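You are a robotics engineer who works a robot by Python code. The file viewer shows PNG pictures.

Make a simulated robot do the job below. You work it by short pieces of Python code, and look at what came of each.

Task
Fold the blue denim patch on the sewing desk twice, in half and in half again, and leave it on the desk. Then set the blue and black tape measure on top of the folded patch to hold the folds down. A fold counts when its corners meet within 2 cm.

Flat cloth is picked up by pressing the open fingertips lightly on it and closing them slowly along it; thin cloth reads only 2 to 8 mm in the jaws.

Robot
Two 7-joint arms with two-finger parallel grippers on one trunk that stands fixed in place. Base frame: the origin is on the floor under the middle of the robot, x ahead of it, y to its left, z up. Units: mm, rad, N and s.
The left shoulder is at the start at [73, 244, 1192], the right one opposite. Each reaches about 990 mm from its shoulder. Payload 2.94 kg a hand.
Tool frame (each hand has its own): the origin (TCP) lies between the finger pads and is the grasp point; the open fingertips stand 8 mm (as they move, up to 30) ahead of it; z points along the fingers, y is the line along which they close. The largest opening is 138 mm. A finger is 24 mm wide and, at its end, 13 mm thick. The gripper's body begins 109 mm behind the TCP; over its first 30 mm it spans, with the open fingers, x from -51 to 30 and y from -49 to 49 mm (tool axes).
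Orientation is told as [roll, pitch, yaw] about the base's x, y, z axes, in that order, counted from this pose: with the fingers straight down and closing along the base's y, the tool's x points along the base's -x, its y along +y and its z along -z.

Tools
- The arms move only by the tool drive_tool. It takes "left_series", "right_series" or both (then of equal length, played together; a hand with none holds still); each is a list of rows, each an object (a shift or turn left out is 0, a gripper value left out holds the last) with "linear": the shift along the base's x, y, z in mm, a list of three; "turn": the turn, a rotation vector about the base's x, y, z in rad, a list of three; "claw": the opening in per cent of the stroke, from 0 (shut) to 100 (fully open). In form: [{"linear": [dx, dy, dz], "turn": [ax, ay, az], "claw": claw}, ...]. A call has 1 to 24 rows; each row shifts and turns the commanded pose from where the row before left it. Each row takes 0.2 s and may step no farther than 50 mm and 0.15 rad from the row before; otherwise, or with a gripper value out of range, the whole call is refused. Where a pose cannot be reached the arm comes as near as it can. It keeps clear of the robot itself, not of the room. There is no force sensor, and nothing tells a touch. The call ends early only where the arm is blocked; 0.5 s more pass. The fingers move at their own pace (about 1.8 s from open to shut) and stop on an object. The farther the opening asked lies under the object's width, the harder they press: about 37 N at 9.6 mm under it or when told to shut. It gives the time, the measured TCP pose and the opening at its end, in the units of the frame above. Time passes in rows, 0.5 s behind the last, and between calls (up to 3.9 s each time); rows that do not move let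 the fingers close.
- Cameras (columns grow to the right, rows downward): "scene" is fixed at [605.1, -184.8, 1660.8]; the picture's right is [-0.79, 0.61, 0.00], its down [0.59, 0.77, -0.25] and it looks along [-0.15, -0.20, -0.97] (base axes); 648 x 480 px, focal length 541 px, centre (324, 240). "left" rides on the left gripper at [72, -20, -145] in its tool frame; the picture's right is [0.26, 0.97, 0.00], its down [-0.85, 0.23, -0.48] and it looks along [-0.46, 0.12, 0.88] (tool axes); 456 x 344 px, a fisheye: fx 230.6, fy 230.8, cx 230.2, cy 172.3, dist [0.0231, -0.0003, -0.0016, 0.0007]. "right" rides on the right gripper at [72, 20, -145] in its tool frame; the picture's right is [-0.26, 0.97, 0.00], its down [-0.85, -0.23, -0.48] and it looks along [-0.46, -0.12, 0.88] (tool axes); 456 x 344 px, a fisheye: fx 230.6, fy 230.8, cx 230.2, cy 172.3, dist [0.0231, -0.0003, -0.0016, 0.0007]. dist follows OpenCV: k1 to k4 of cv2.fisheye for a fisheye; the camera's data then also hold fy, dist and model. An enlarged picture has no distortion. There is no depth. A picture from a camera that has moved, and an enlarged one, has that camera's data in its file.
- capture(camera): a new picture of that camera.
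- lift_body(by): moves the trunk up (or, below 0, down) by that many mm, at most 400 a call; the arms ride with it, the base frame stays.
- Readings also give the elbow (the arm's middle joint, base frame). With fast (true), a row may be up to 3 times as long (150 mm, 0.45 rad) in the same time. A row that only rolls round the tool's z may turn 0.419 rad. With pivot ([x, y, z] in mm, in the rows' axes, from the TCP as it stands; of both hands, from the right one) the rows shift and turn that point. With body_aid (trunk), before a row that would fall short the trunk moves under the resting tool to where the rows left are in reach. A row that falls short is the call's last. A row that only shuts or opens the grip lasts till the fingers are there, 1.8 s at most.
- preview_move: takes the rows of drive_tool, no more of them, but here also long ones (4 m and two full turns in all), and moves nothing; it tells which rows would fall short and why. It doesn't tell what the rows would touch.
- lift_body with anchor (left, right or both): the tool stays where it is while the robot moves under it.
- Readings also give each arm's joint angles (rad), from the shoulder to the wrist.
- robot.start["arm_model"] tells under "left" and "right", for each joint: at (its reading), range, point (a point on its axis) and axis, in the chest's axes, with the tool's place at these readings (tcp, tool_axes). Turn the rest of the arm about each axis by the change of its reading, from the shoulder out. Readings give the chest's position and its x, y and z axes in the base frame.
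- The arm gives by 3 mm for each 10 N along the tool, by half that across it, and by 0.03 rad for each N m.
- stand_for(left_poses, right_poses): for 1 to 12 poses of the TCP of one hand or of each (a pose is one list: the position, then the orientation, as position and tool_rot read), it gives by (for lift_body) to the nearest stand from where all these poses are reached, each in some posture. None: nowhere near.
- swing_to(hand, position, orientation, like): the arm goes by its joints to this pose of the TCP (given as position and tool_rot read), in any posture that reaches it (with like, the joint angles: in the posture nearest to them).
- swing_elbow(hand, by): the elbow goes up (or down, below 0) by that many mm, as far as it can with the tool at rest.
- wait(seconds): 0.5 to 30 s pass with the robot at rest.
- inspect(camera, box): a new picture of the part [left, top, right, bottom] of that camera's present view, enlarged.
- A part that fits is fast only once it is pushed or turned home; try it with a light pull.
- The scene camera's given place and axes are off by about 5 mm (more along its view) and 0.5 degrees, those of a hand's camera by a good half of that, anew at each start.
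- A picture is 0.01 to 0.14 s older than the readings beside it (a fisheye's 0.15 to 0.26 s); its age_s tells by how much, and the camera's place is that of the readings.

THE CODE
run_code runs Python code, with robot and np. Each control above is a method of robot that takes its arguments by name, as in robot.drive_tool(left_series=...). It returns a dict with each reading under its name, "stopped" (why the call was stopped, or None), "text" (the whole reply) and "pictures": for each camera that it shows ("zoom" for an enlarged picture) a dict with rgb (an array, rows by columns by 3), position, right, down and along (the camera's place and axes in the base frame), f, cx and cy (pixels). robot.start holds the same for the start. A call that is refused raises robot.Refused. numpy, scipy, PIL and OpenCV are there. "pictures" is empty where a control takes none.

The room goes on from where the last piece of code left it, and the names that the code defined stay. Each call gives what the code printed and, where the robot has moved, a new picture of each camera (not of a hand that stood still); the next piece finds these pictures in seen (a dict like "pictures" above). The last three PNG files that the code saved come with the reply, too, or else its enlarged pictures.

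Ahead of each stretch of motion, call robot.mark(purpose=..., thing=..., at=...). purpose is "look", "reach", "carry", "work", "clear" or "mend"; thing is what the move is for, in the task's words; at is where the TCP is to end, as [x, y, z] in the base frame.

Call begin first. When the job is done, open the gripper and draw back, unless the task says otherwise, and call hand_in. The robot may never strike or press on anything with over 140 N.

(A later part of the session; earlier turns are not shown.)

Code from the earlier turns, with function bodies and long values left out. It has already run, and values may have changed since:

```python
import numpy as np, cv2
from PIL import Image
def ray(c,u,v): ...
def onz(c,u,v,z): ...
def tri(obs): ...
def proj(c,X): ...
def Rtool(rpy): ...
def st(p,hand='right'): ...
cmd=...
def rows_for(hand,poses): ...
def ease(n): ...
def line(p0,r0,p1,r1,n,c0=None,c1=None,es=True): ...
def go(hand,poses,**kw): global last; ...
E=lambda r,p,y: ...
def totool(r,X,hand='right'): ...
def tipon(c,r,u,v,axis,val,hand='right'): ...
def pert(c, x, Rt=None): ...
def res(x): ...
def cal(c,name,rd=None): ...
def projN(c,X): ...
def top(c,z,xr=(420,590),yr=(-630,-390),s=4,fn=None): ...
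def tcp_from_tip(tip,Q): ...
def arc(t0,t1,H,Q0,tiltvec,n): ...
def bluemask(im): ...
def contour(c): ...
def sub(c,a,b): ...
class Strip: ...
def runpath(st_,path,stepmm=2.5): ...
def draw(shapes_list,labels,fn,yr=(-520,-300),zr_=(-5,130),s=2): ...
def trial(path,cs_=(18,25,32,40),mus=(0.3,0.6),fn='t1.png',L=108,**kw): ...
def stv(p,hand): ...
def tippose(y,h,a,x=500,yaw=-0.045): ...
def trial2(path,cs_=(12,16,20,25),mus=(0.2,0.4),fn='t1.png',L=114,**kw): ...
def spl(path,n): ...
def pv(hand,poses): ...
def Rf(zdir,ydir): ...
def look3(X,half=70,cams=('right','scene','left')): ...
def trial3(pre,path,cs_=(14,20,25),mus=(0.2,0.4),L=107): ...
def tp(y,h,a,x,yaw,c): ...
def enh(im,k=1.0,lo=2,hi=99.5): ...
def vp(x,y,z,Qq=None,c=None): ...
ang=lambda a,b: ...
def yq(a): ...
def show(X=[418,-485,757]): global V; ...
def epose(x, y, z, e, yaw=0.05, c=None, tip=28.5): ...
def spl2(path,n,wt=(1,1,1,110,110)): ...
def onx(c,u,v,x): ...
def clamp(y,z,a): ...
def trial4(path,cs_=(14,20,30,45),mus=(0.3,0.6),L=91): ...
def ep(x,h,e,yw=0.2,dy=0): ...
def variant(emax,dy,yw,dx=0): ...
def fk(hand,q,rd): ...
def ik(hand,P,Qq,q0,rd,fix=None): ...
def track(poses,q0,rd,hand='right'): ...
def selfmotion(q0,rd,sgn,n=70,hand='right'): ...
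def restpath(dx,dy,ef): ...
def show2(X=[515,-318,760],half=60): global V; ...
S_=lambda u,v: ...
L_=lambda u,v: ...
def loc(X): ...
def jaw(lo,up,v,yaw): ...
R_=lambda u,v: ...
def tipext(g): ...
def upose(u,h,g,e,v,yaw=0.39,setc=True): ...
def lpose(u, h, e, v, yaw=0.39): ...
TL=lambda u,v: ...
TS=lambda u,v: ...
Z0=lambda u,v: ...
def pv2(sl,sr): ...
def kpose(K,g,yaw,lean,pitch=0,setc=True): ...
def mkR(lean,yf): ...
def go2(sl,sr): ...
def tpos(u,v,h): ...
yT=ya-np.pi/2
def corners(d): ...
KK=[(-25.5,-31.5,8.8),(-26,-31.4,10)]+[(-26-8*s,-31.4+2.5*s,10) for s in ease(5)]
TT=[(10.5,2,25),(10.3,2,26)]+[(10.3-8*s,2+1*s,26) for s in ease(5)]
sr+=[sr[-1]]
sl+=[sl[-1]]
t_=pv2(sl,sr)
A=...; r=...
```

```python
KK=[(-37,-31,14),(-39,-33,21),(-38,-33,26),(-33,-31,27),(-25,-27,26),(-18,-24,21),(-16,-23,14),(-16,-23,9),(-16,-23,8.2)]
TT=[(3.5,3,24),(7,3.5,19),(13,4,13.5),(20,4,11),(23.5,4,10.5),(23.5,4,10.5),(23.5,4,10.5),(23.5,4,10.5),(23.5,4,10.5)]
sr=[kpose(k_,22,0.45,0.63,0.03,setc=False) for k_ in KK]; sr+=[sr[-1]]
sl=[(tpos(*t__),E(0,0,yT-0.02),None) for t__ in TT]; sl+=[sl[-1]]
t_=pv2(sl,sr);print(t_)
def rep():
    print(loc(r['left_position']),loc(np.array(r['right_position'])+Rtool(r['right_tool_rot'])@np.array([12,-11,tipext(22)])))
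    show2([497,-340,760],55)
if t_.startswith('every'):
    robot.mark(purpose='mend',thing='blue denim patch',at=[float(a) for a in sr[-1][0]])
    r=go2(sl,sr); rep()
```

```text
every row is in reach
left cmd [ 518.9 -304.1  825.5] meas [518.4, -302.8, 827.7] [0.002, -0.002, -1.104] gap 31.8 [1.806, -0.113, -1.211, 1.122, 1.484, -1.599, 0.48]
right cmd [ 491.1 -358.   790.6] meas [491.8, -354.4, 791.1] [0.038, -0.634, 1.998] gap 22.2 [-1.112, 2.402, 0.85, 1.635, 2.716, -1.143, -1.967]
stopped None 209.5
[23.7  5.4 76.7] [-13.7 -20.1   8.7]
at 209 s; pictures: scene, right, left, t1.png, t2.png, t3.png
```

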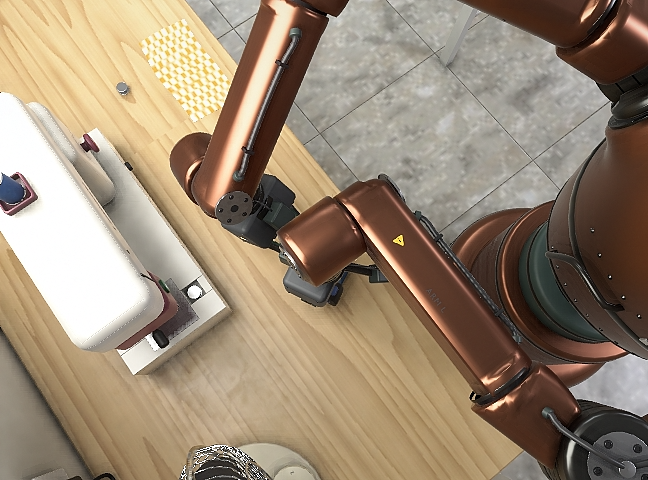

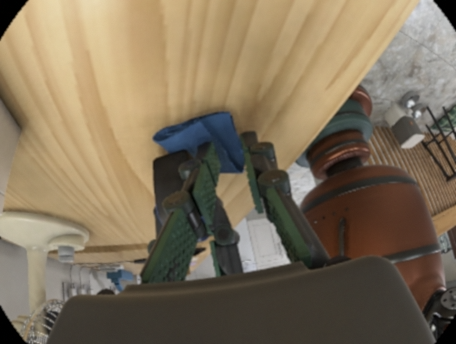

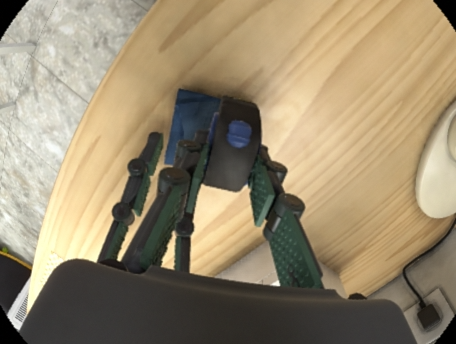

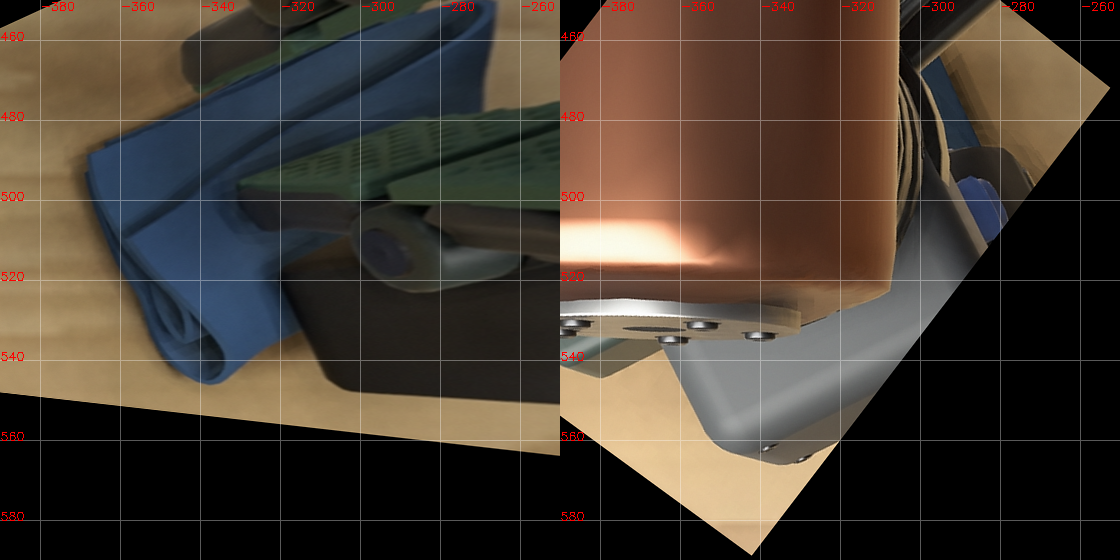

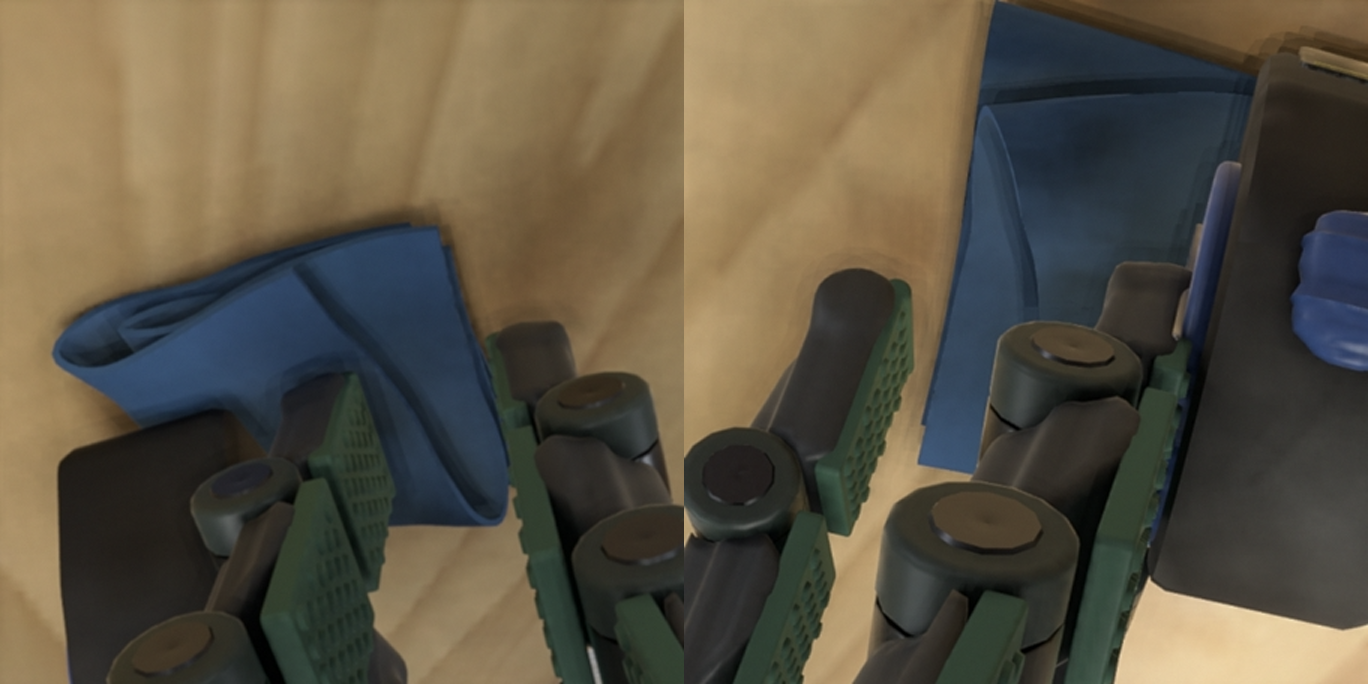

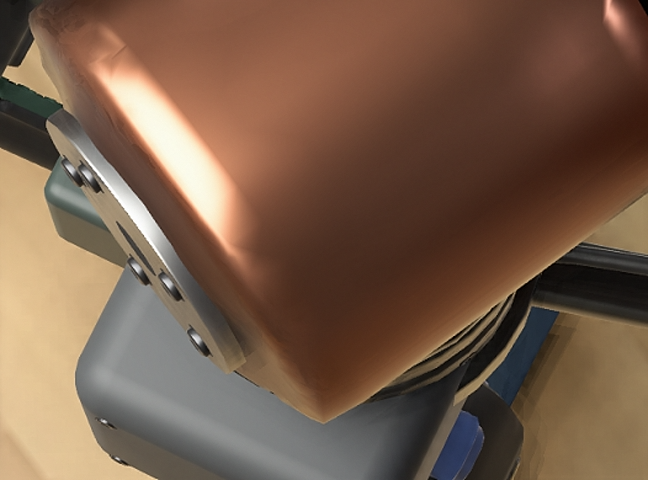

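```python
KK=[(-16,-23,8.0),(-16,-23,7.8),(-16.3,-23,7.8)]+[(-16.3-14*s,-23+2.5*s,7.8) for s in ease(7)]
TT=[(23.5,4,15),(23.5,4,21),(23.5,4,24)]+[(23.5-13.5*s,4+2*s,24) for s in ease(7)]
sr=[kpose(k_,22,0.45,0.63,0.03,setc=False) for k_ in KK]; sr+=[sr[-1]]
sl=[(tpos(*t__),E(0,0,yT-0.02),None) for t__ in TT]; sl+=[sl[-1]]
t_=pv2(sl,sr);print(t_)
if t_.startswith('every'):
    robot.mark(purpose='mend',thing='blue denim patch',at=[float(a) for a in sr[-1][0]])
    r=go2(sl,sr); rep()
    A=look3([490,-366,755],22,cams=('right',)); Image.fromarray(enh(A['right']['rgb'],1.5)).save('t3.png')
```

```text
every row is in reach
left cmd [ 506.  -308.7  839. ] meas [505.5, -308.9, 838.1] [0.002, -0.002, -1.104] gap 31.8 [1.82, -0.117, -1.192, 1.15, 1.489, -1.62, 0.515]
right cmd [ 477.3 -362.5  790.2] meas [480.2, -360.0, 791.1] [0.035, -0.629, 1.998] gap 22.2 [-1.093, 2.365, 0.833, 1.681, 2.693, -1.133, -1.96]
stopped None 211.8
[ 9.5  6.1 87.1] [-26.5 -19.7   8.7]
at 212 s; pictures: scene, right, left, t1.png, t2.png, t3.png
```

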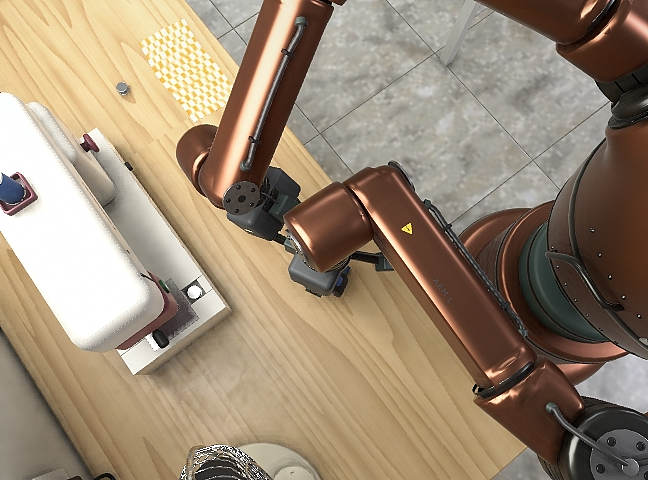

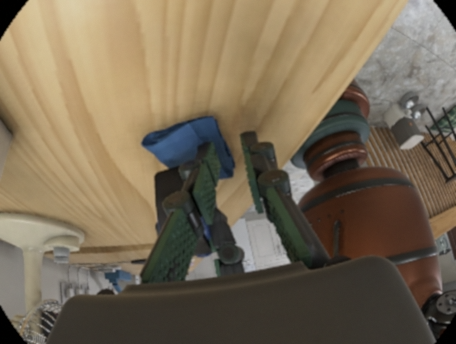

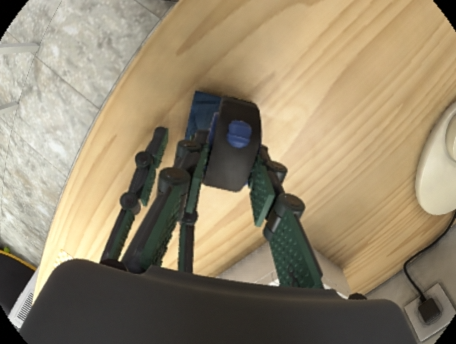

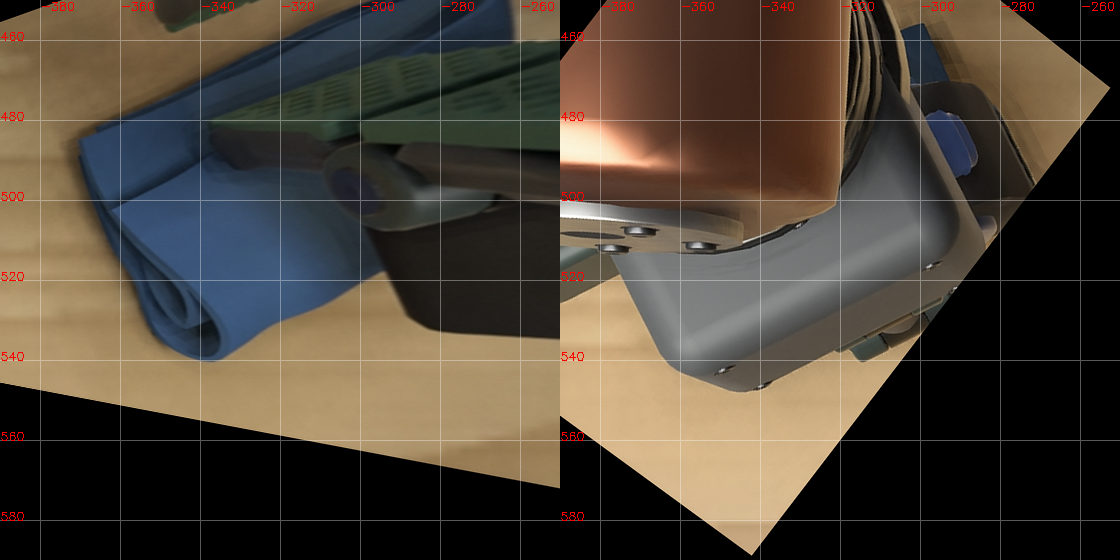

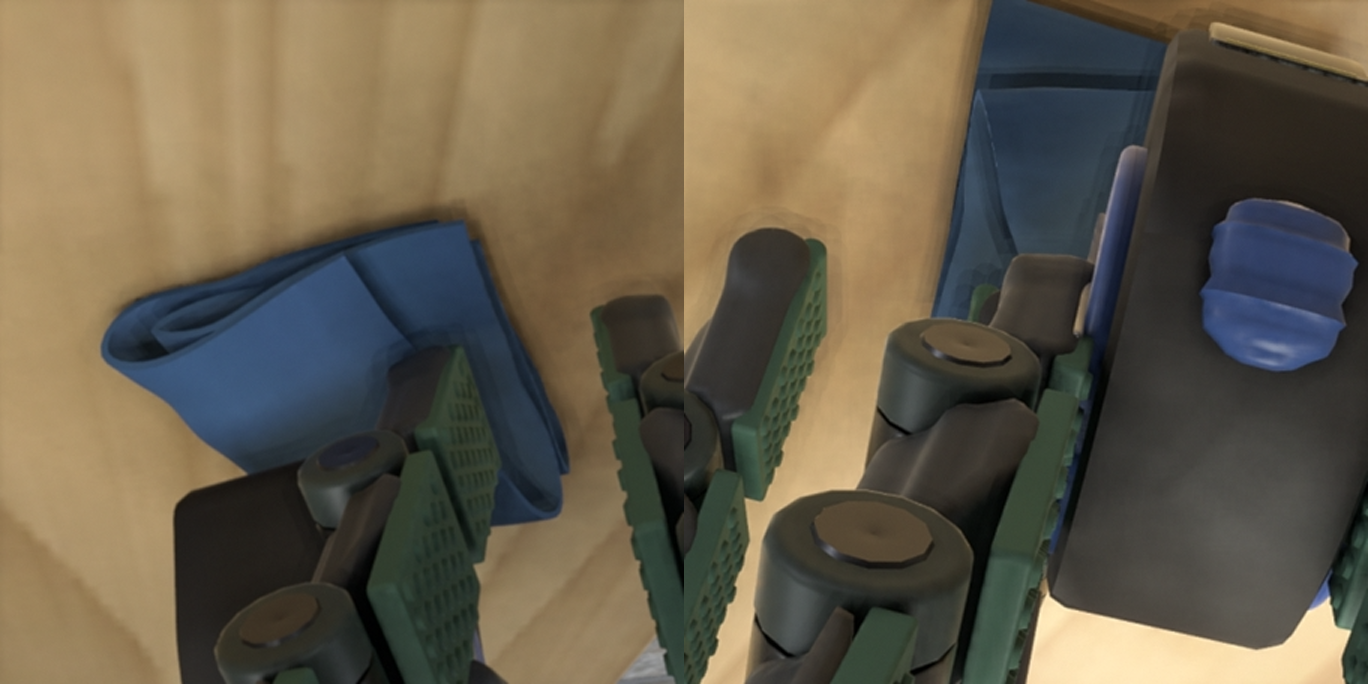

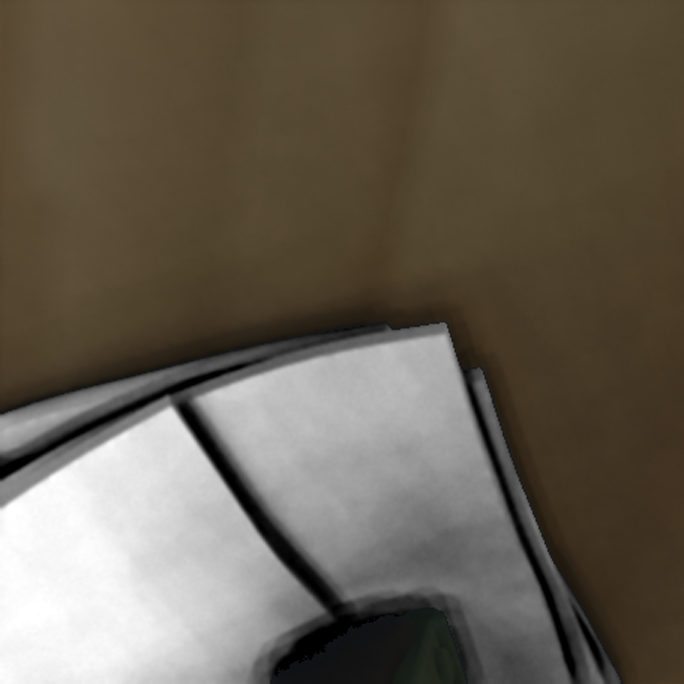

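```python
corners({'outer top':((345,255),757.5),'inner top':((464,222),755.5),'outer bot':((436,220),751.5),'inner bot':((480,239),754)})
KK=[(-30.3,-20.5,7.8,22),(-30.3,-20.5,7.8,22),(-30.3,-20.5,7.8,22),(-30.3,-20.5,7.8,22),(-32,-24,13,22),(-33,-36,22,22),(-28,-53,28,32),(-14,-62,29,46),(4,-64,28,60),(20,-61,24,74),(27,-52,17,74),(28.5,-41,10,74),(28.5,-33,4,74),(28.5,-29.5,0.5,74),(28.5,-29,-0.3,74)]
TT=[(10.5,6,19),(10.5,6,13.5),(10.5,6,10),(10.5,6,9),(10.5,6,9),(10.5,6,9),(8,5.5,9),(4,4.5,9),(0,3.5,9),(-3,3,9)]; TT+=[TT[-1]]*(len(KK)-len(TT))
sr=[kpose(k_[:3],k_[3],0.45,0.63,0.03*(i<6),setc=(i>0 and k_[3]!=KK[i-1][3])) for i,k_ in enumerate(KK)]; sr+=[sr[-1]]
sl=[(tpos(*t__),E(0,0,yT-0.02),None) for t__ in TT]; sl+=[sl[-1]]
t_=pv2(sl,sr);print(t_)
def rep():
    g=r['right_finger_gap']; Rm=Rtool(r['right_tool_rot'])
    print(loc(r['left_position']),loc(np.array(r['right_position'])+Rm@np.array([12,-g/2,tipext(g)])),loc(np.array(r['right_position'])+Rm@np.array([12,g/2,tipext(g)])))
    show2([497,-340,760],55)
if t_.startswith('every'):
    robot.mark(purpose='mend',thing='blue denim patch',at=[float(a) for a in sr[-1][0]])
    r=go2(sl,sr); rep()
```

```text
outer top [ 502.6 -365.2  757.5] [-19.6 -42.3   6.5]
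inner top [ 484.8 -370.5  755.5] [-37.8 -38.6   4.5]
outer bot [ 488.  -366.4  751.5] [-33.1 -36.4   0.5]
inner bot [ 481.1 -364.9  754. ] [-38.5 -31.9   3. ]
every row is in reach
left cmd [ 495.9 -317.5  824. ] meas [494.6, -318.4, 824.2] [0.002, -0.002, -1.104] gap 31.8 [1.806, -0.148, -1.206, 1.138, 1.471, -1.604, 0.529]
right cmd [ 508.1 -352.3  779.2] meas [507.9, -350.0, 778.9] [0.002, -0.631, 2.016] gap 74.1 [-1.168, 2.44, 0.883, 1.578, 2.735, -1.122, -2.005]
stopped None 215.1
[-4.6  2.8 73.2] [ 29.5 -27.   -0.7] [-44.6 -23.8  -0.5]
at 215 s; pictures: scene, right, left, t1.png, t2.png, t3.png
```

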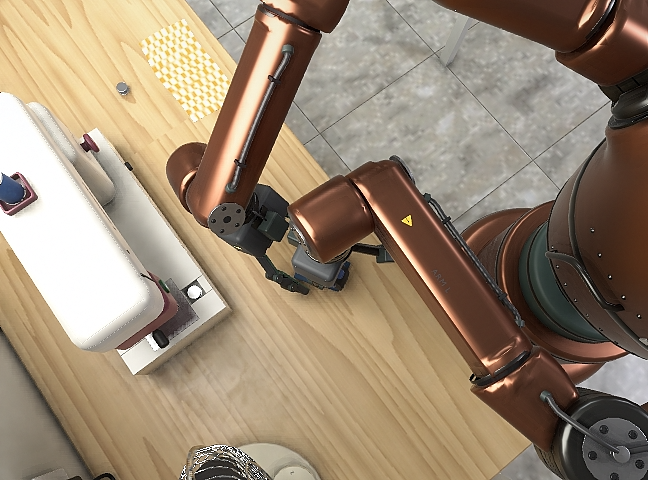

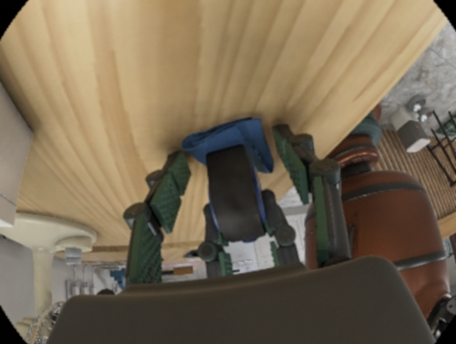

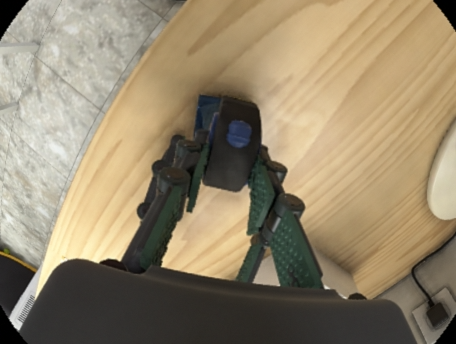

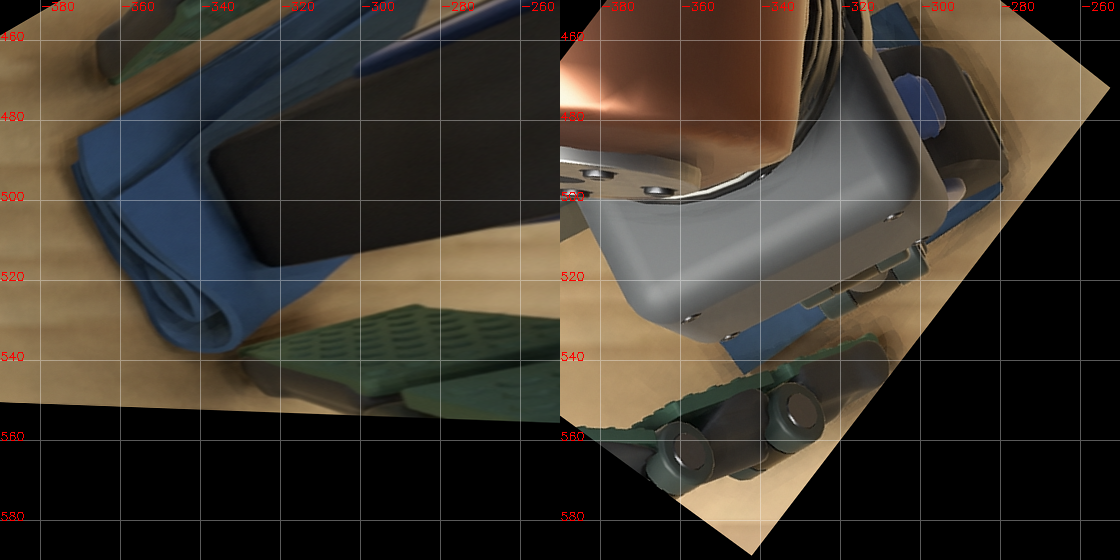

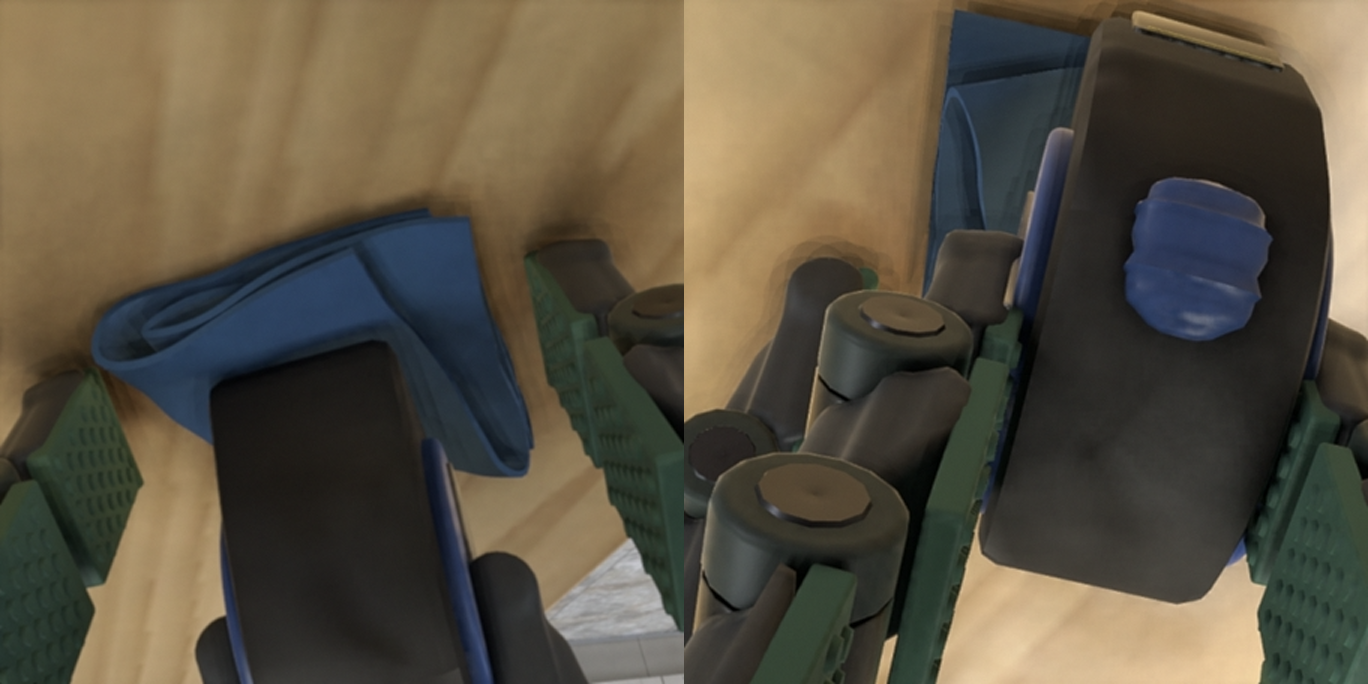

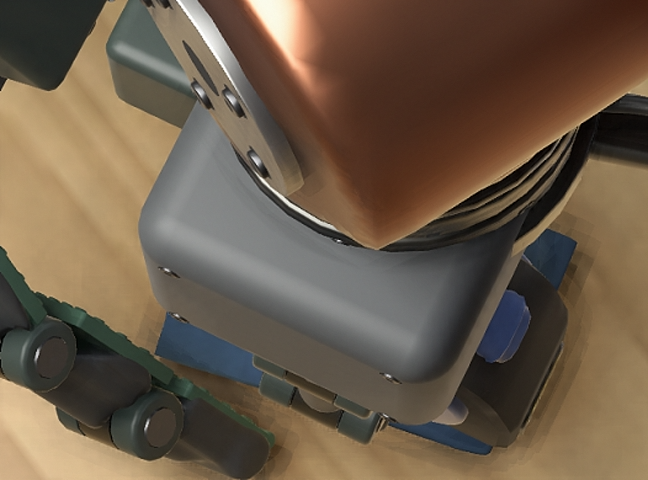

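```python
rep()
```

```text
[-4.6  2.8 73.2] [ 29.5 -27.   -0.7] [-44.6 -23.8  -0.5]
at 215 s; pictures: t1.png, t2.png, t3.png
```

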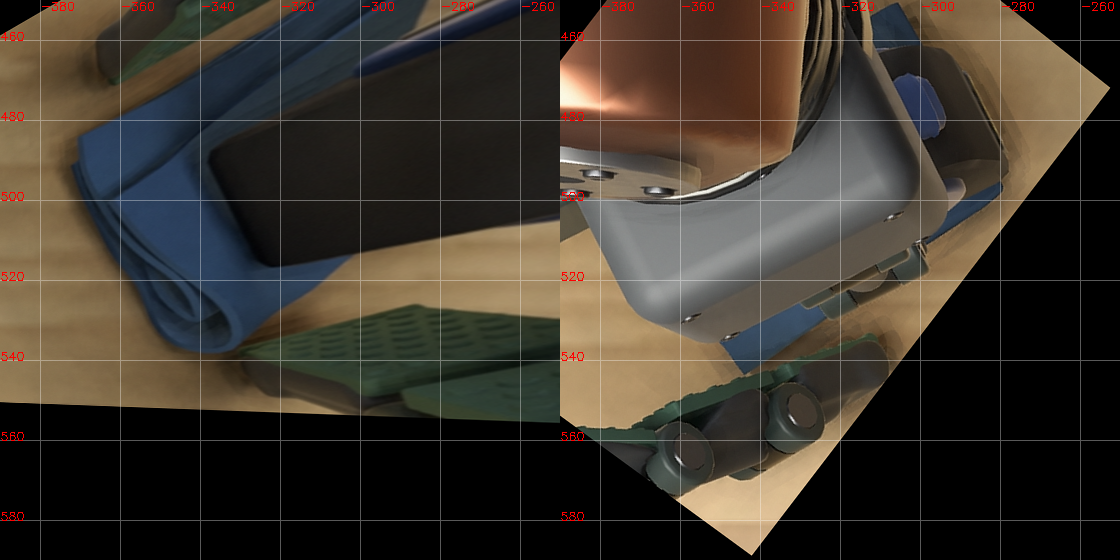

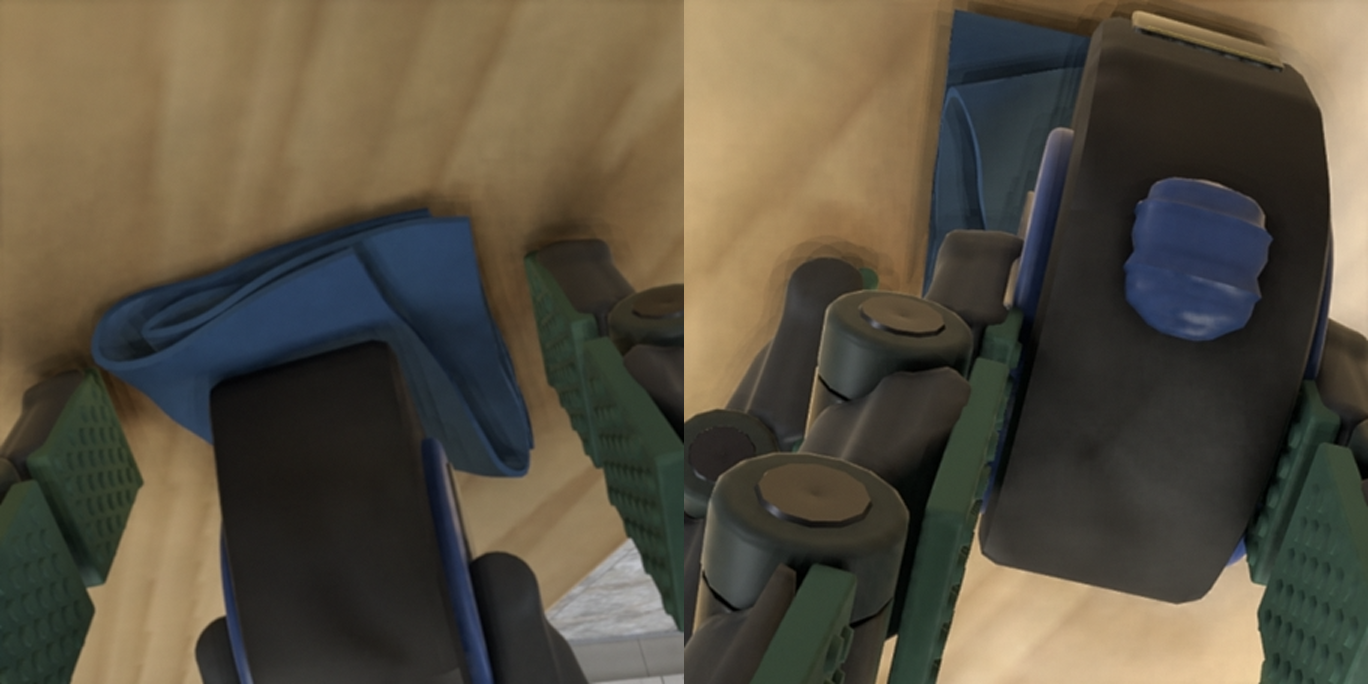

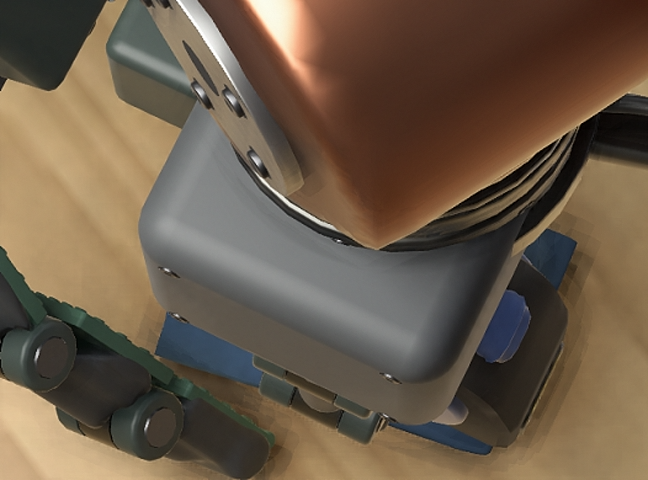

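```python
ps=[kpose((u_,-29,h_),g_,0.45,0.63,0) for u_,g_,h_ in [(26.5,70,-0.2),(24.5,66,-0.1),(23,62,0.0),(22.5,58,0.0),(22.5,58,0.0)]]
t=pv('right',ps); print(t)
if t.startswith('every'):
    robot.mark(purpose='work',thing='blue denim patch',at=[float(x) for x in ps[-1][0]])
    r=go('right',ps); rep()
```

```text
every row is in reach
stopped None cmd [ 510.5 -352.8  781.2] meas [510.6, -349.8, 781.9] [-0.003, -0.628, 2.026] gap 58.5 t 216.8
[-4.4  2.7 73.1] [ 24.3 -26.4   0.8] [-34.2 -24.3   0.6]
at 217 s; pictures: scene, right, t1.png, t2.png, t3.png
```

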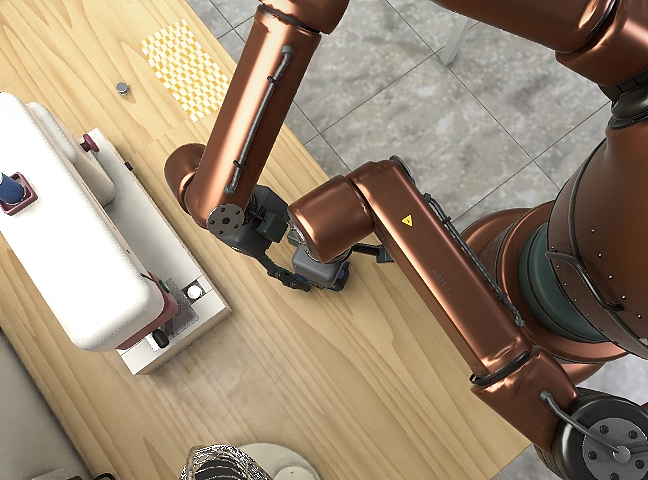

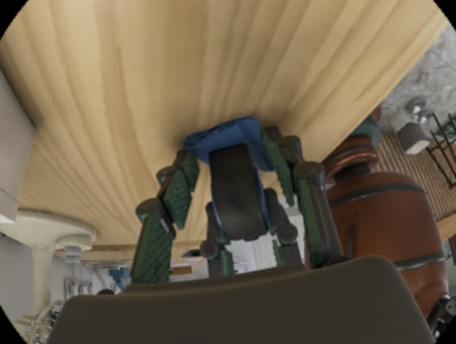

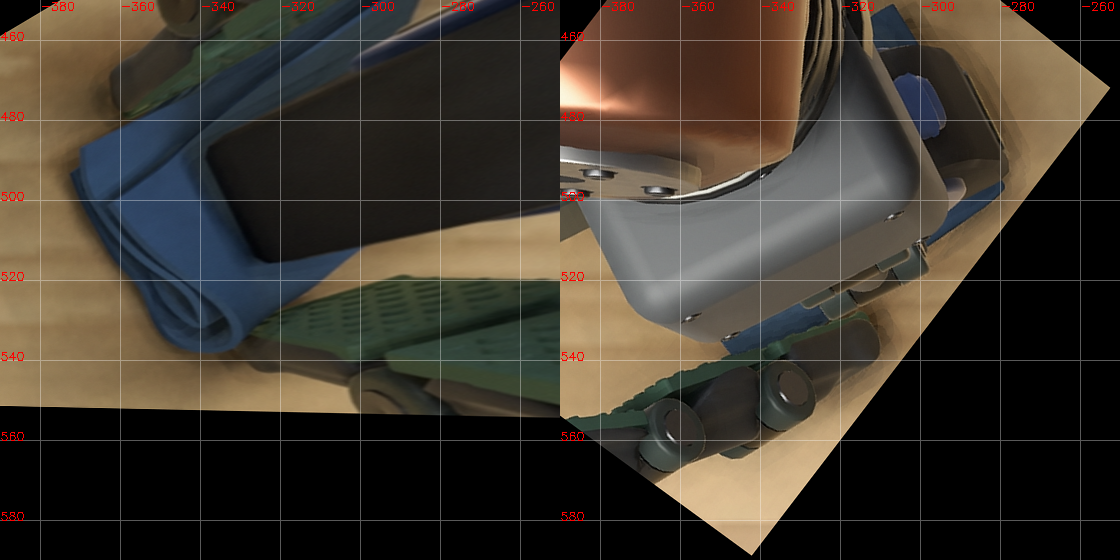

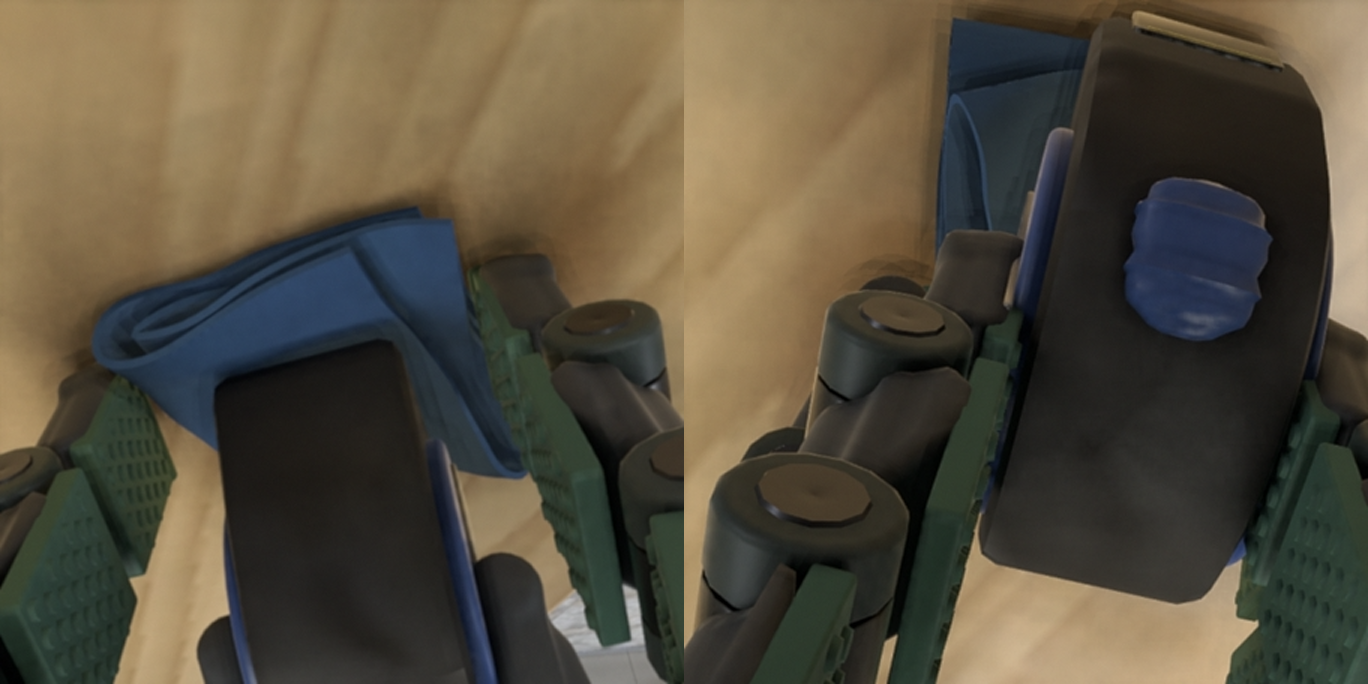

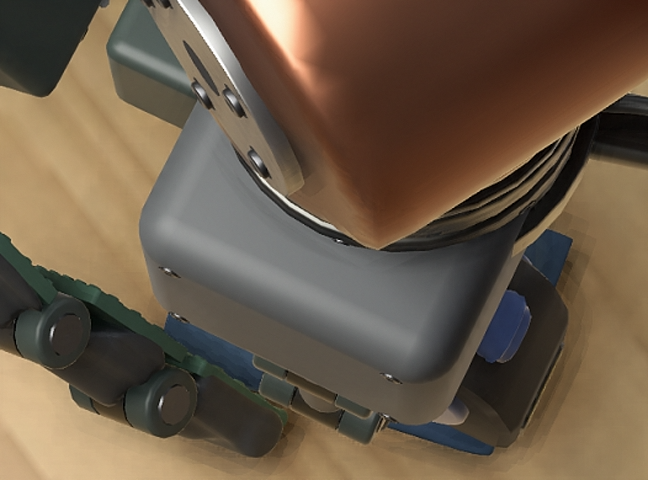

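```python
ps=[kpose((u_,-29,h_),g_,0.45,0.63,0) for u_,g_,h_ in [(20.5,54,0.2),(19,50,0.3),(19,50,0.3),(19,50,0.3)]]
t=pv('right',ps); print(t)
if t.startswith('every'):
    robot.mark(purpose='work',thing='blue denim patch',at=[float(x) for x in ps[-1][0]])
    r=go('right',ps); rep()
```

```text
every row is in reach
stopped None cmd [ 511.2 -353.1  782.1] meas [510.2, -350.8, 781.0] [-0.001, -0.634, 2.017] gap 50.1 t 223.1
[-4.5  2.8 73.1] [ 19.3 -26.5  -0.7] [-30.8 -24.3  -0.8]
at 223 s; pictures: scene, right, t1.png, t2.png, t3.png
```

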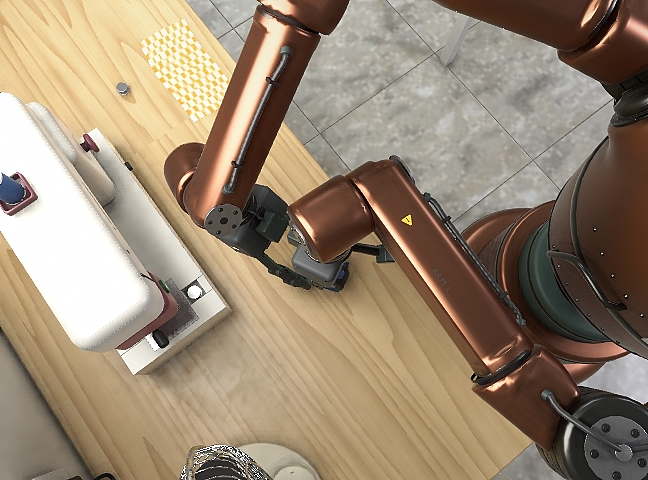

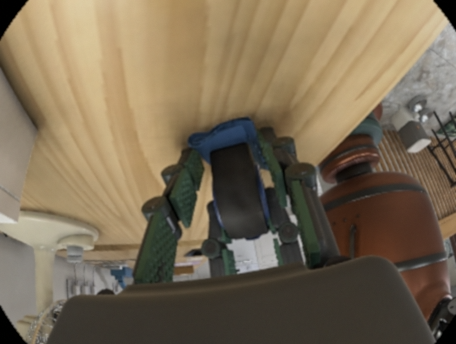

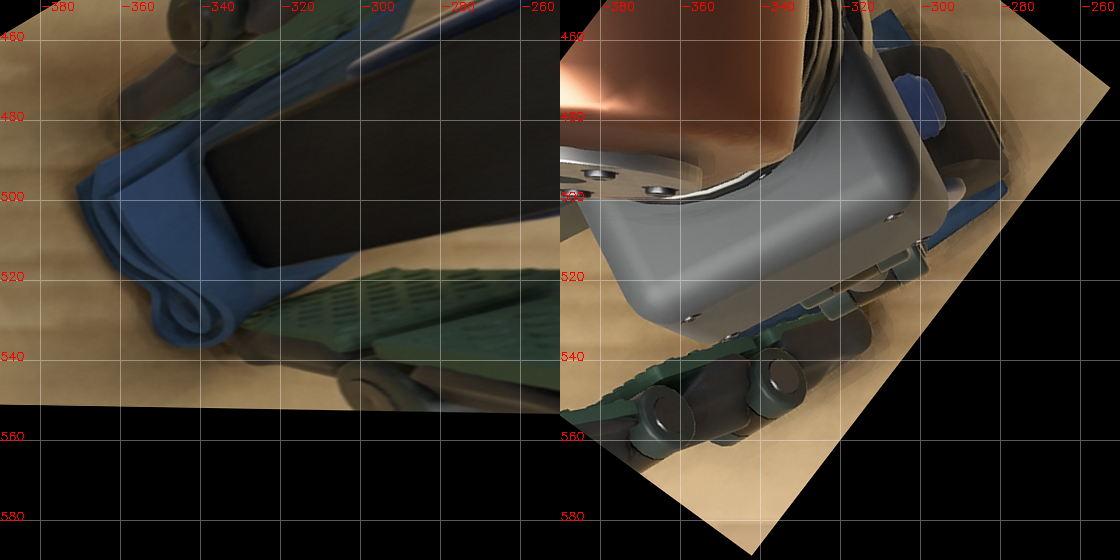

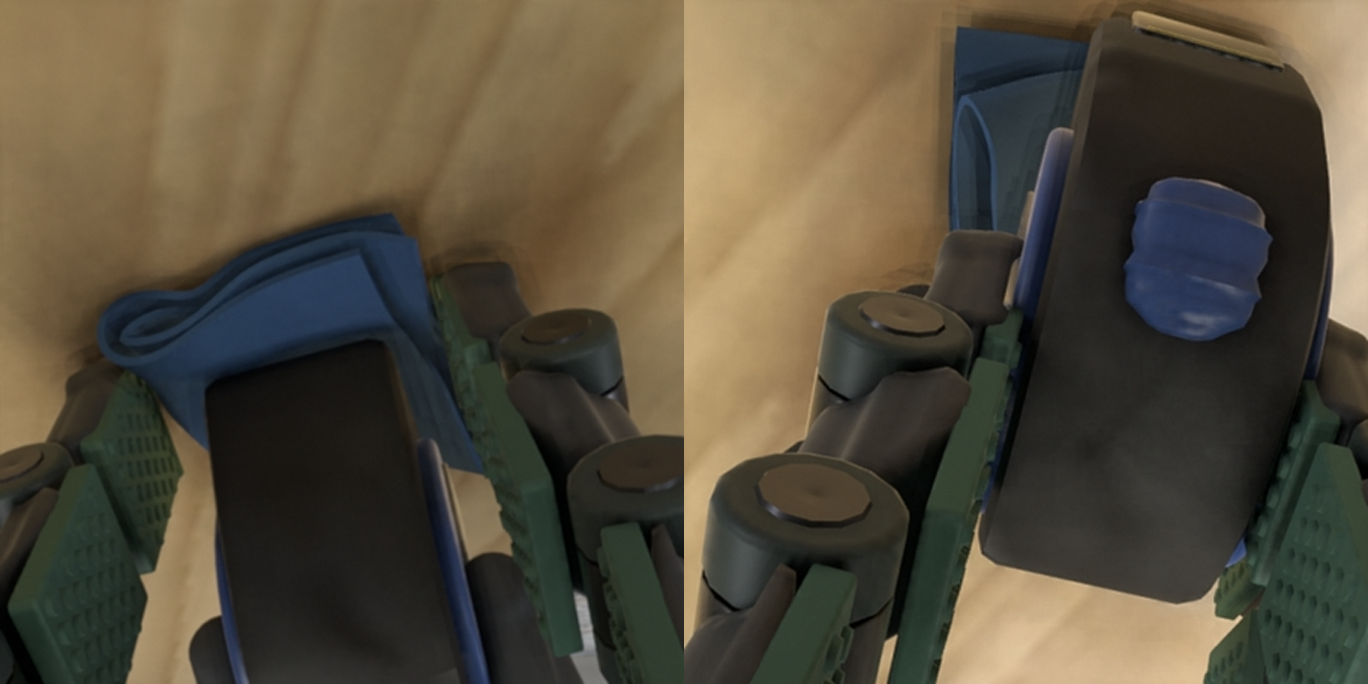

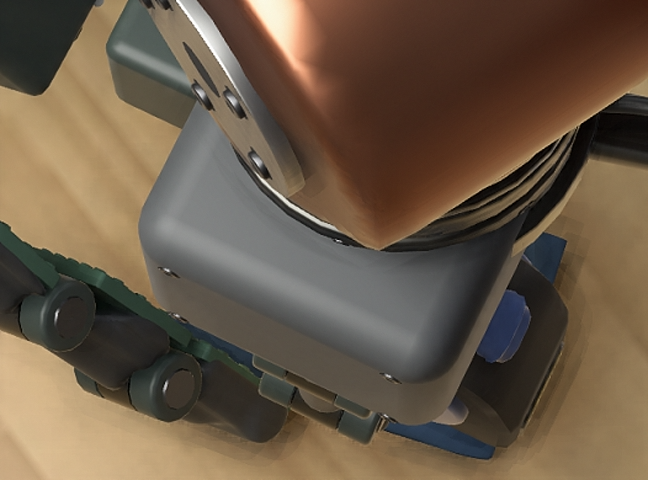

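```python
corners({'outer top':((360,250),758),'inner top':((418,238),755),'outer bottom':((393,213),751),'loop':((98,330),756)})
z=look3([490,-360,755],25,['right'])
Image.fromarray(cv2.resize(enh(z['right']['rgb']),None,fx=2.2,fy=2.2,interpolation=cv2.INTER_CUBIC)).save('t4.png')
print(cmd['left'][0],loc(cmd['left'][0]), r['left_tool_rot'], yT)
```

```text
outer top [ 500.4 -366.3  758. ] [-22.1 -42.2   7. ]
inner top [ 490.4 -365.7  755. ] [-30.6 -37.    4. ]
outer bottom [ 493.9 -366.5  751. ] [-27.9 -39.3   0. ]
loop [ 536.9 -343.1  756. ] [ 21.1 -38.9   5. ]
[ 495.9 -317.5  824. ] [-3.  3. 73.] [0.002, -0.002, -1.104] -1.0807963267948966
at 223 s; pictures: t4.png
```

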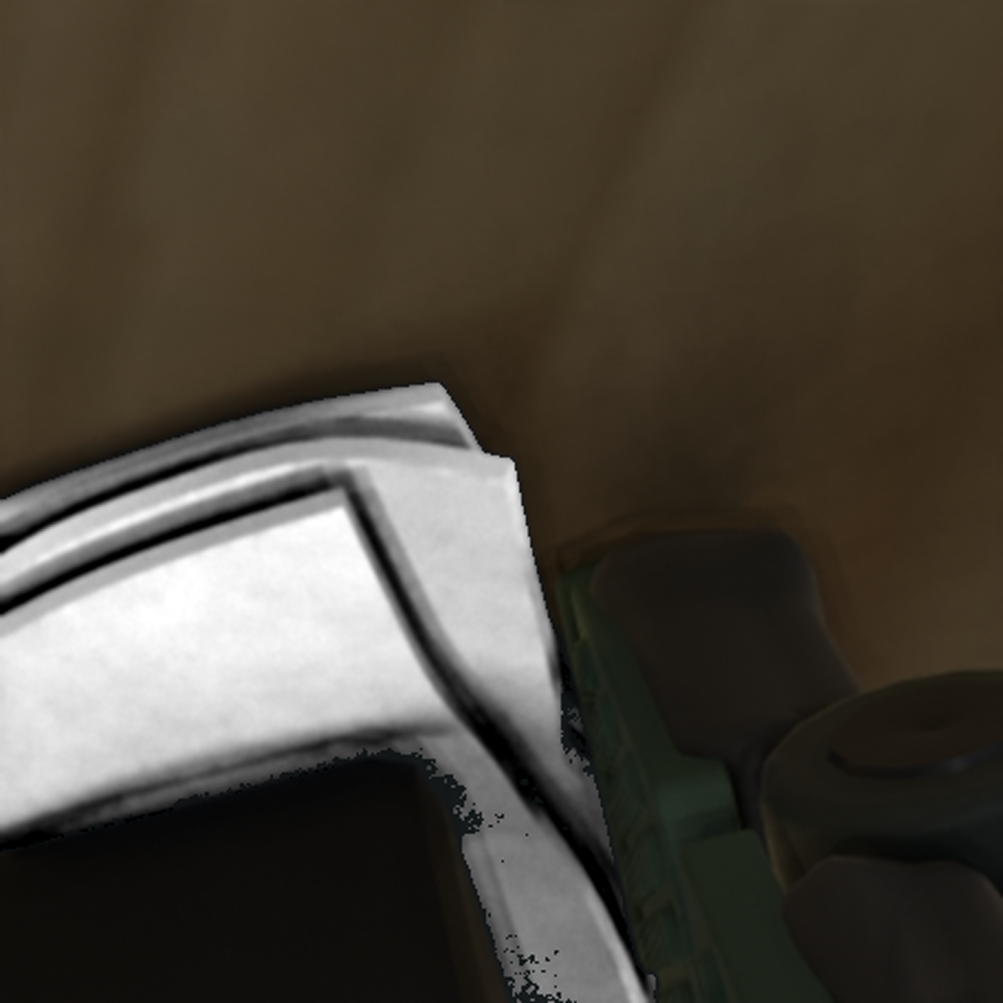

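```python
QL=E(0,0,yT-0.02)
sl=[(tpos(-3,v_,h_),QL,None) for v_,h_ in [(1.5,8),(0,6.5),(-0.5,5),(-0.5,3.7),(-0.5,3.3),(-0.5,3.3)]]
sr=[kpose((u_,-29,0.4),g_,0.45,0.63,0) for u_,g_ in [(19,50),(19,50),(21.5,54),(21.5,54),(21.5,54),(21.5,54)]]
t=pv2(sl,sr); print(t)
if t.startswith('every'):
    robot.mark(purpose='carry',thing='blue and black tape measure',at=[float(x) for x in sl[-1][0]])
    r=go2(sl,sr); rep()
```

```text
every row is in reach
left cmd [ 497.6 -320.6  818.3] meas [497.4, -320.8, 819.2] [0.0, -0.002, -1.104] gap 31.8 [1.799, -0.168, -1.213, 1.101, 1.466, -1.592, 0.508]
right cmd [ 511.5 -352.6  781.9] meas [511.2, -350.8, 781.5] [0.0, -0.632, 2.024] gap 54.1 [-1.157, 2.475, 0.846, 1.545, 2.777, -1.131, -2.044]
stopped None 224.4
[-3.3 -0.6 68.2] [ 22.1 -27.1  -0. ] [-32.  -25.1  -0. ]
at 225 s; pictures: scene, right, left, t1.png, t2.png, t3.png
```

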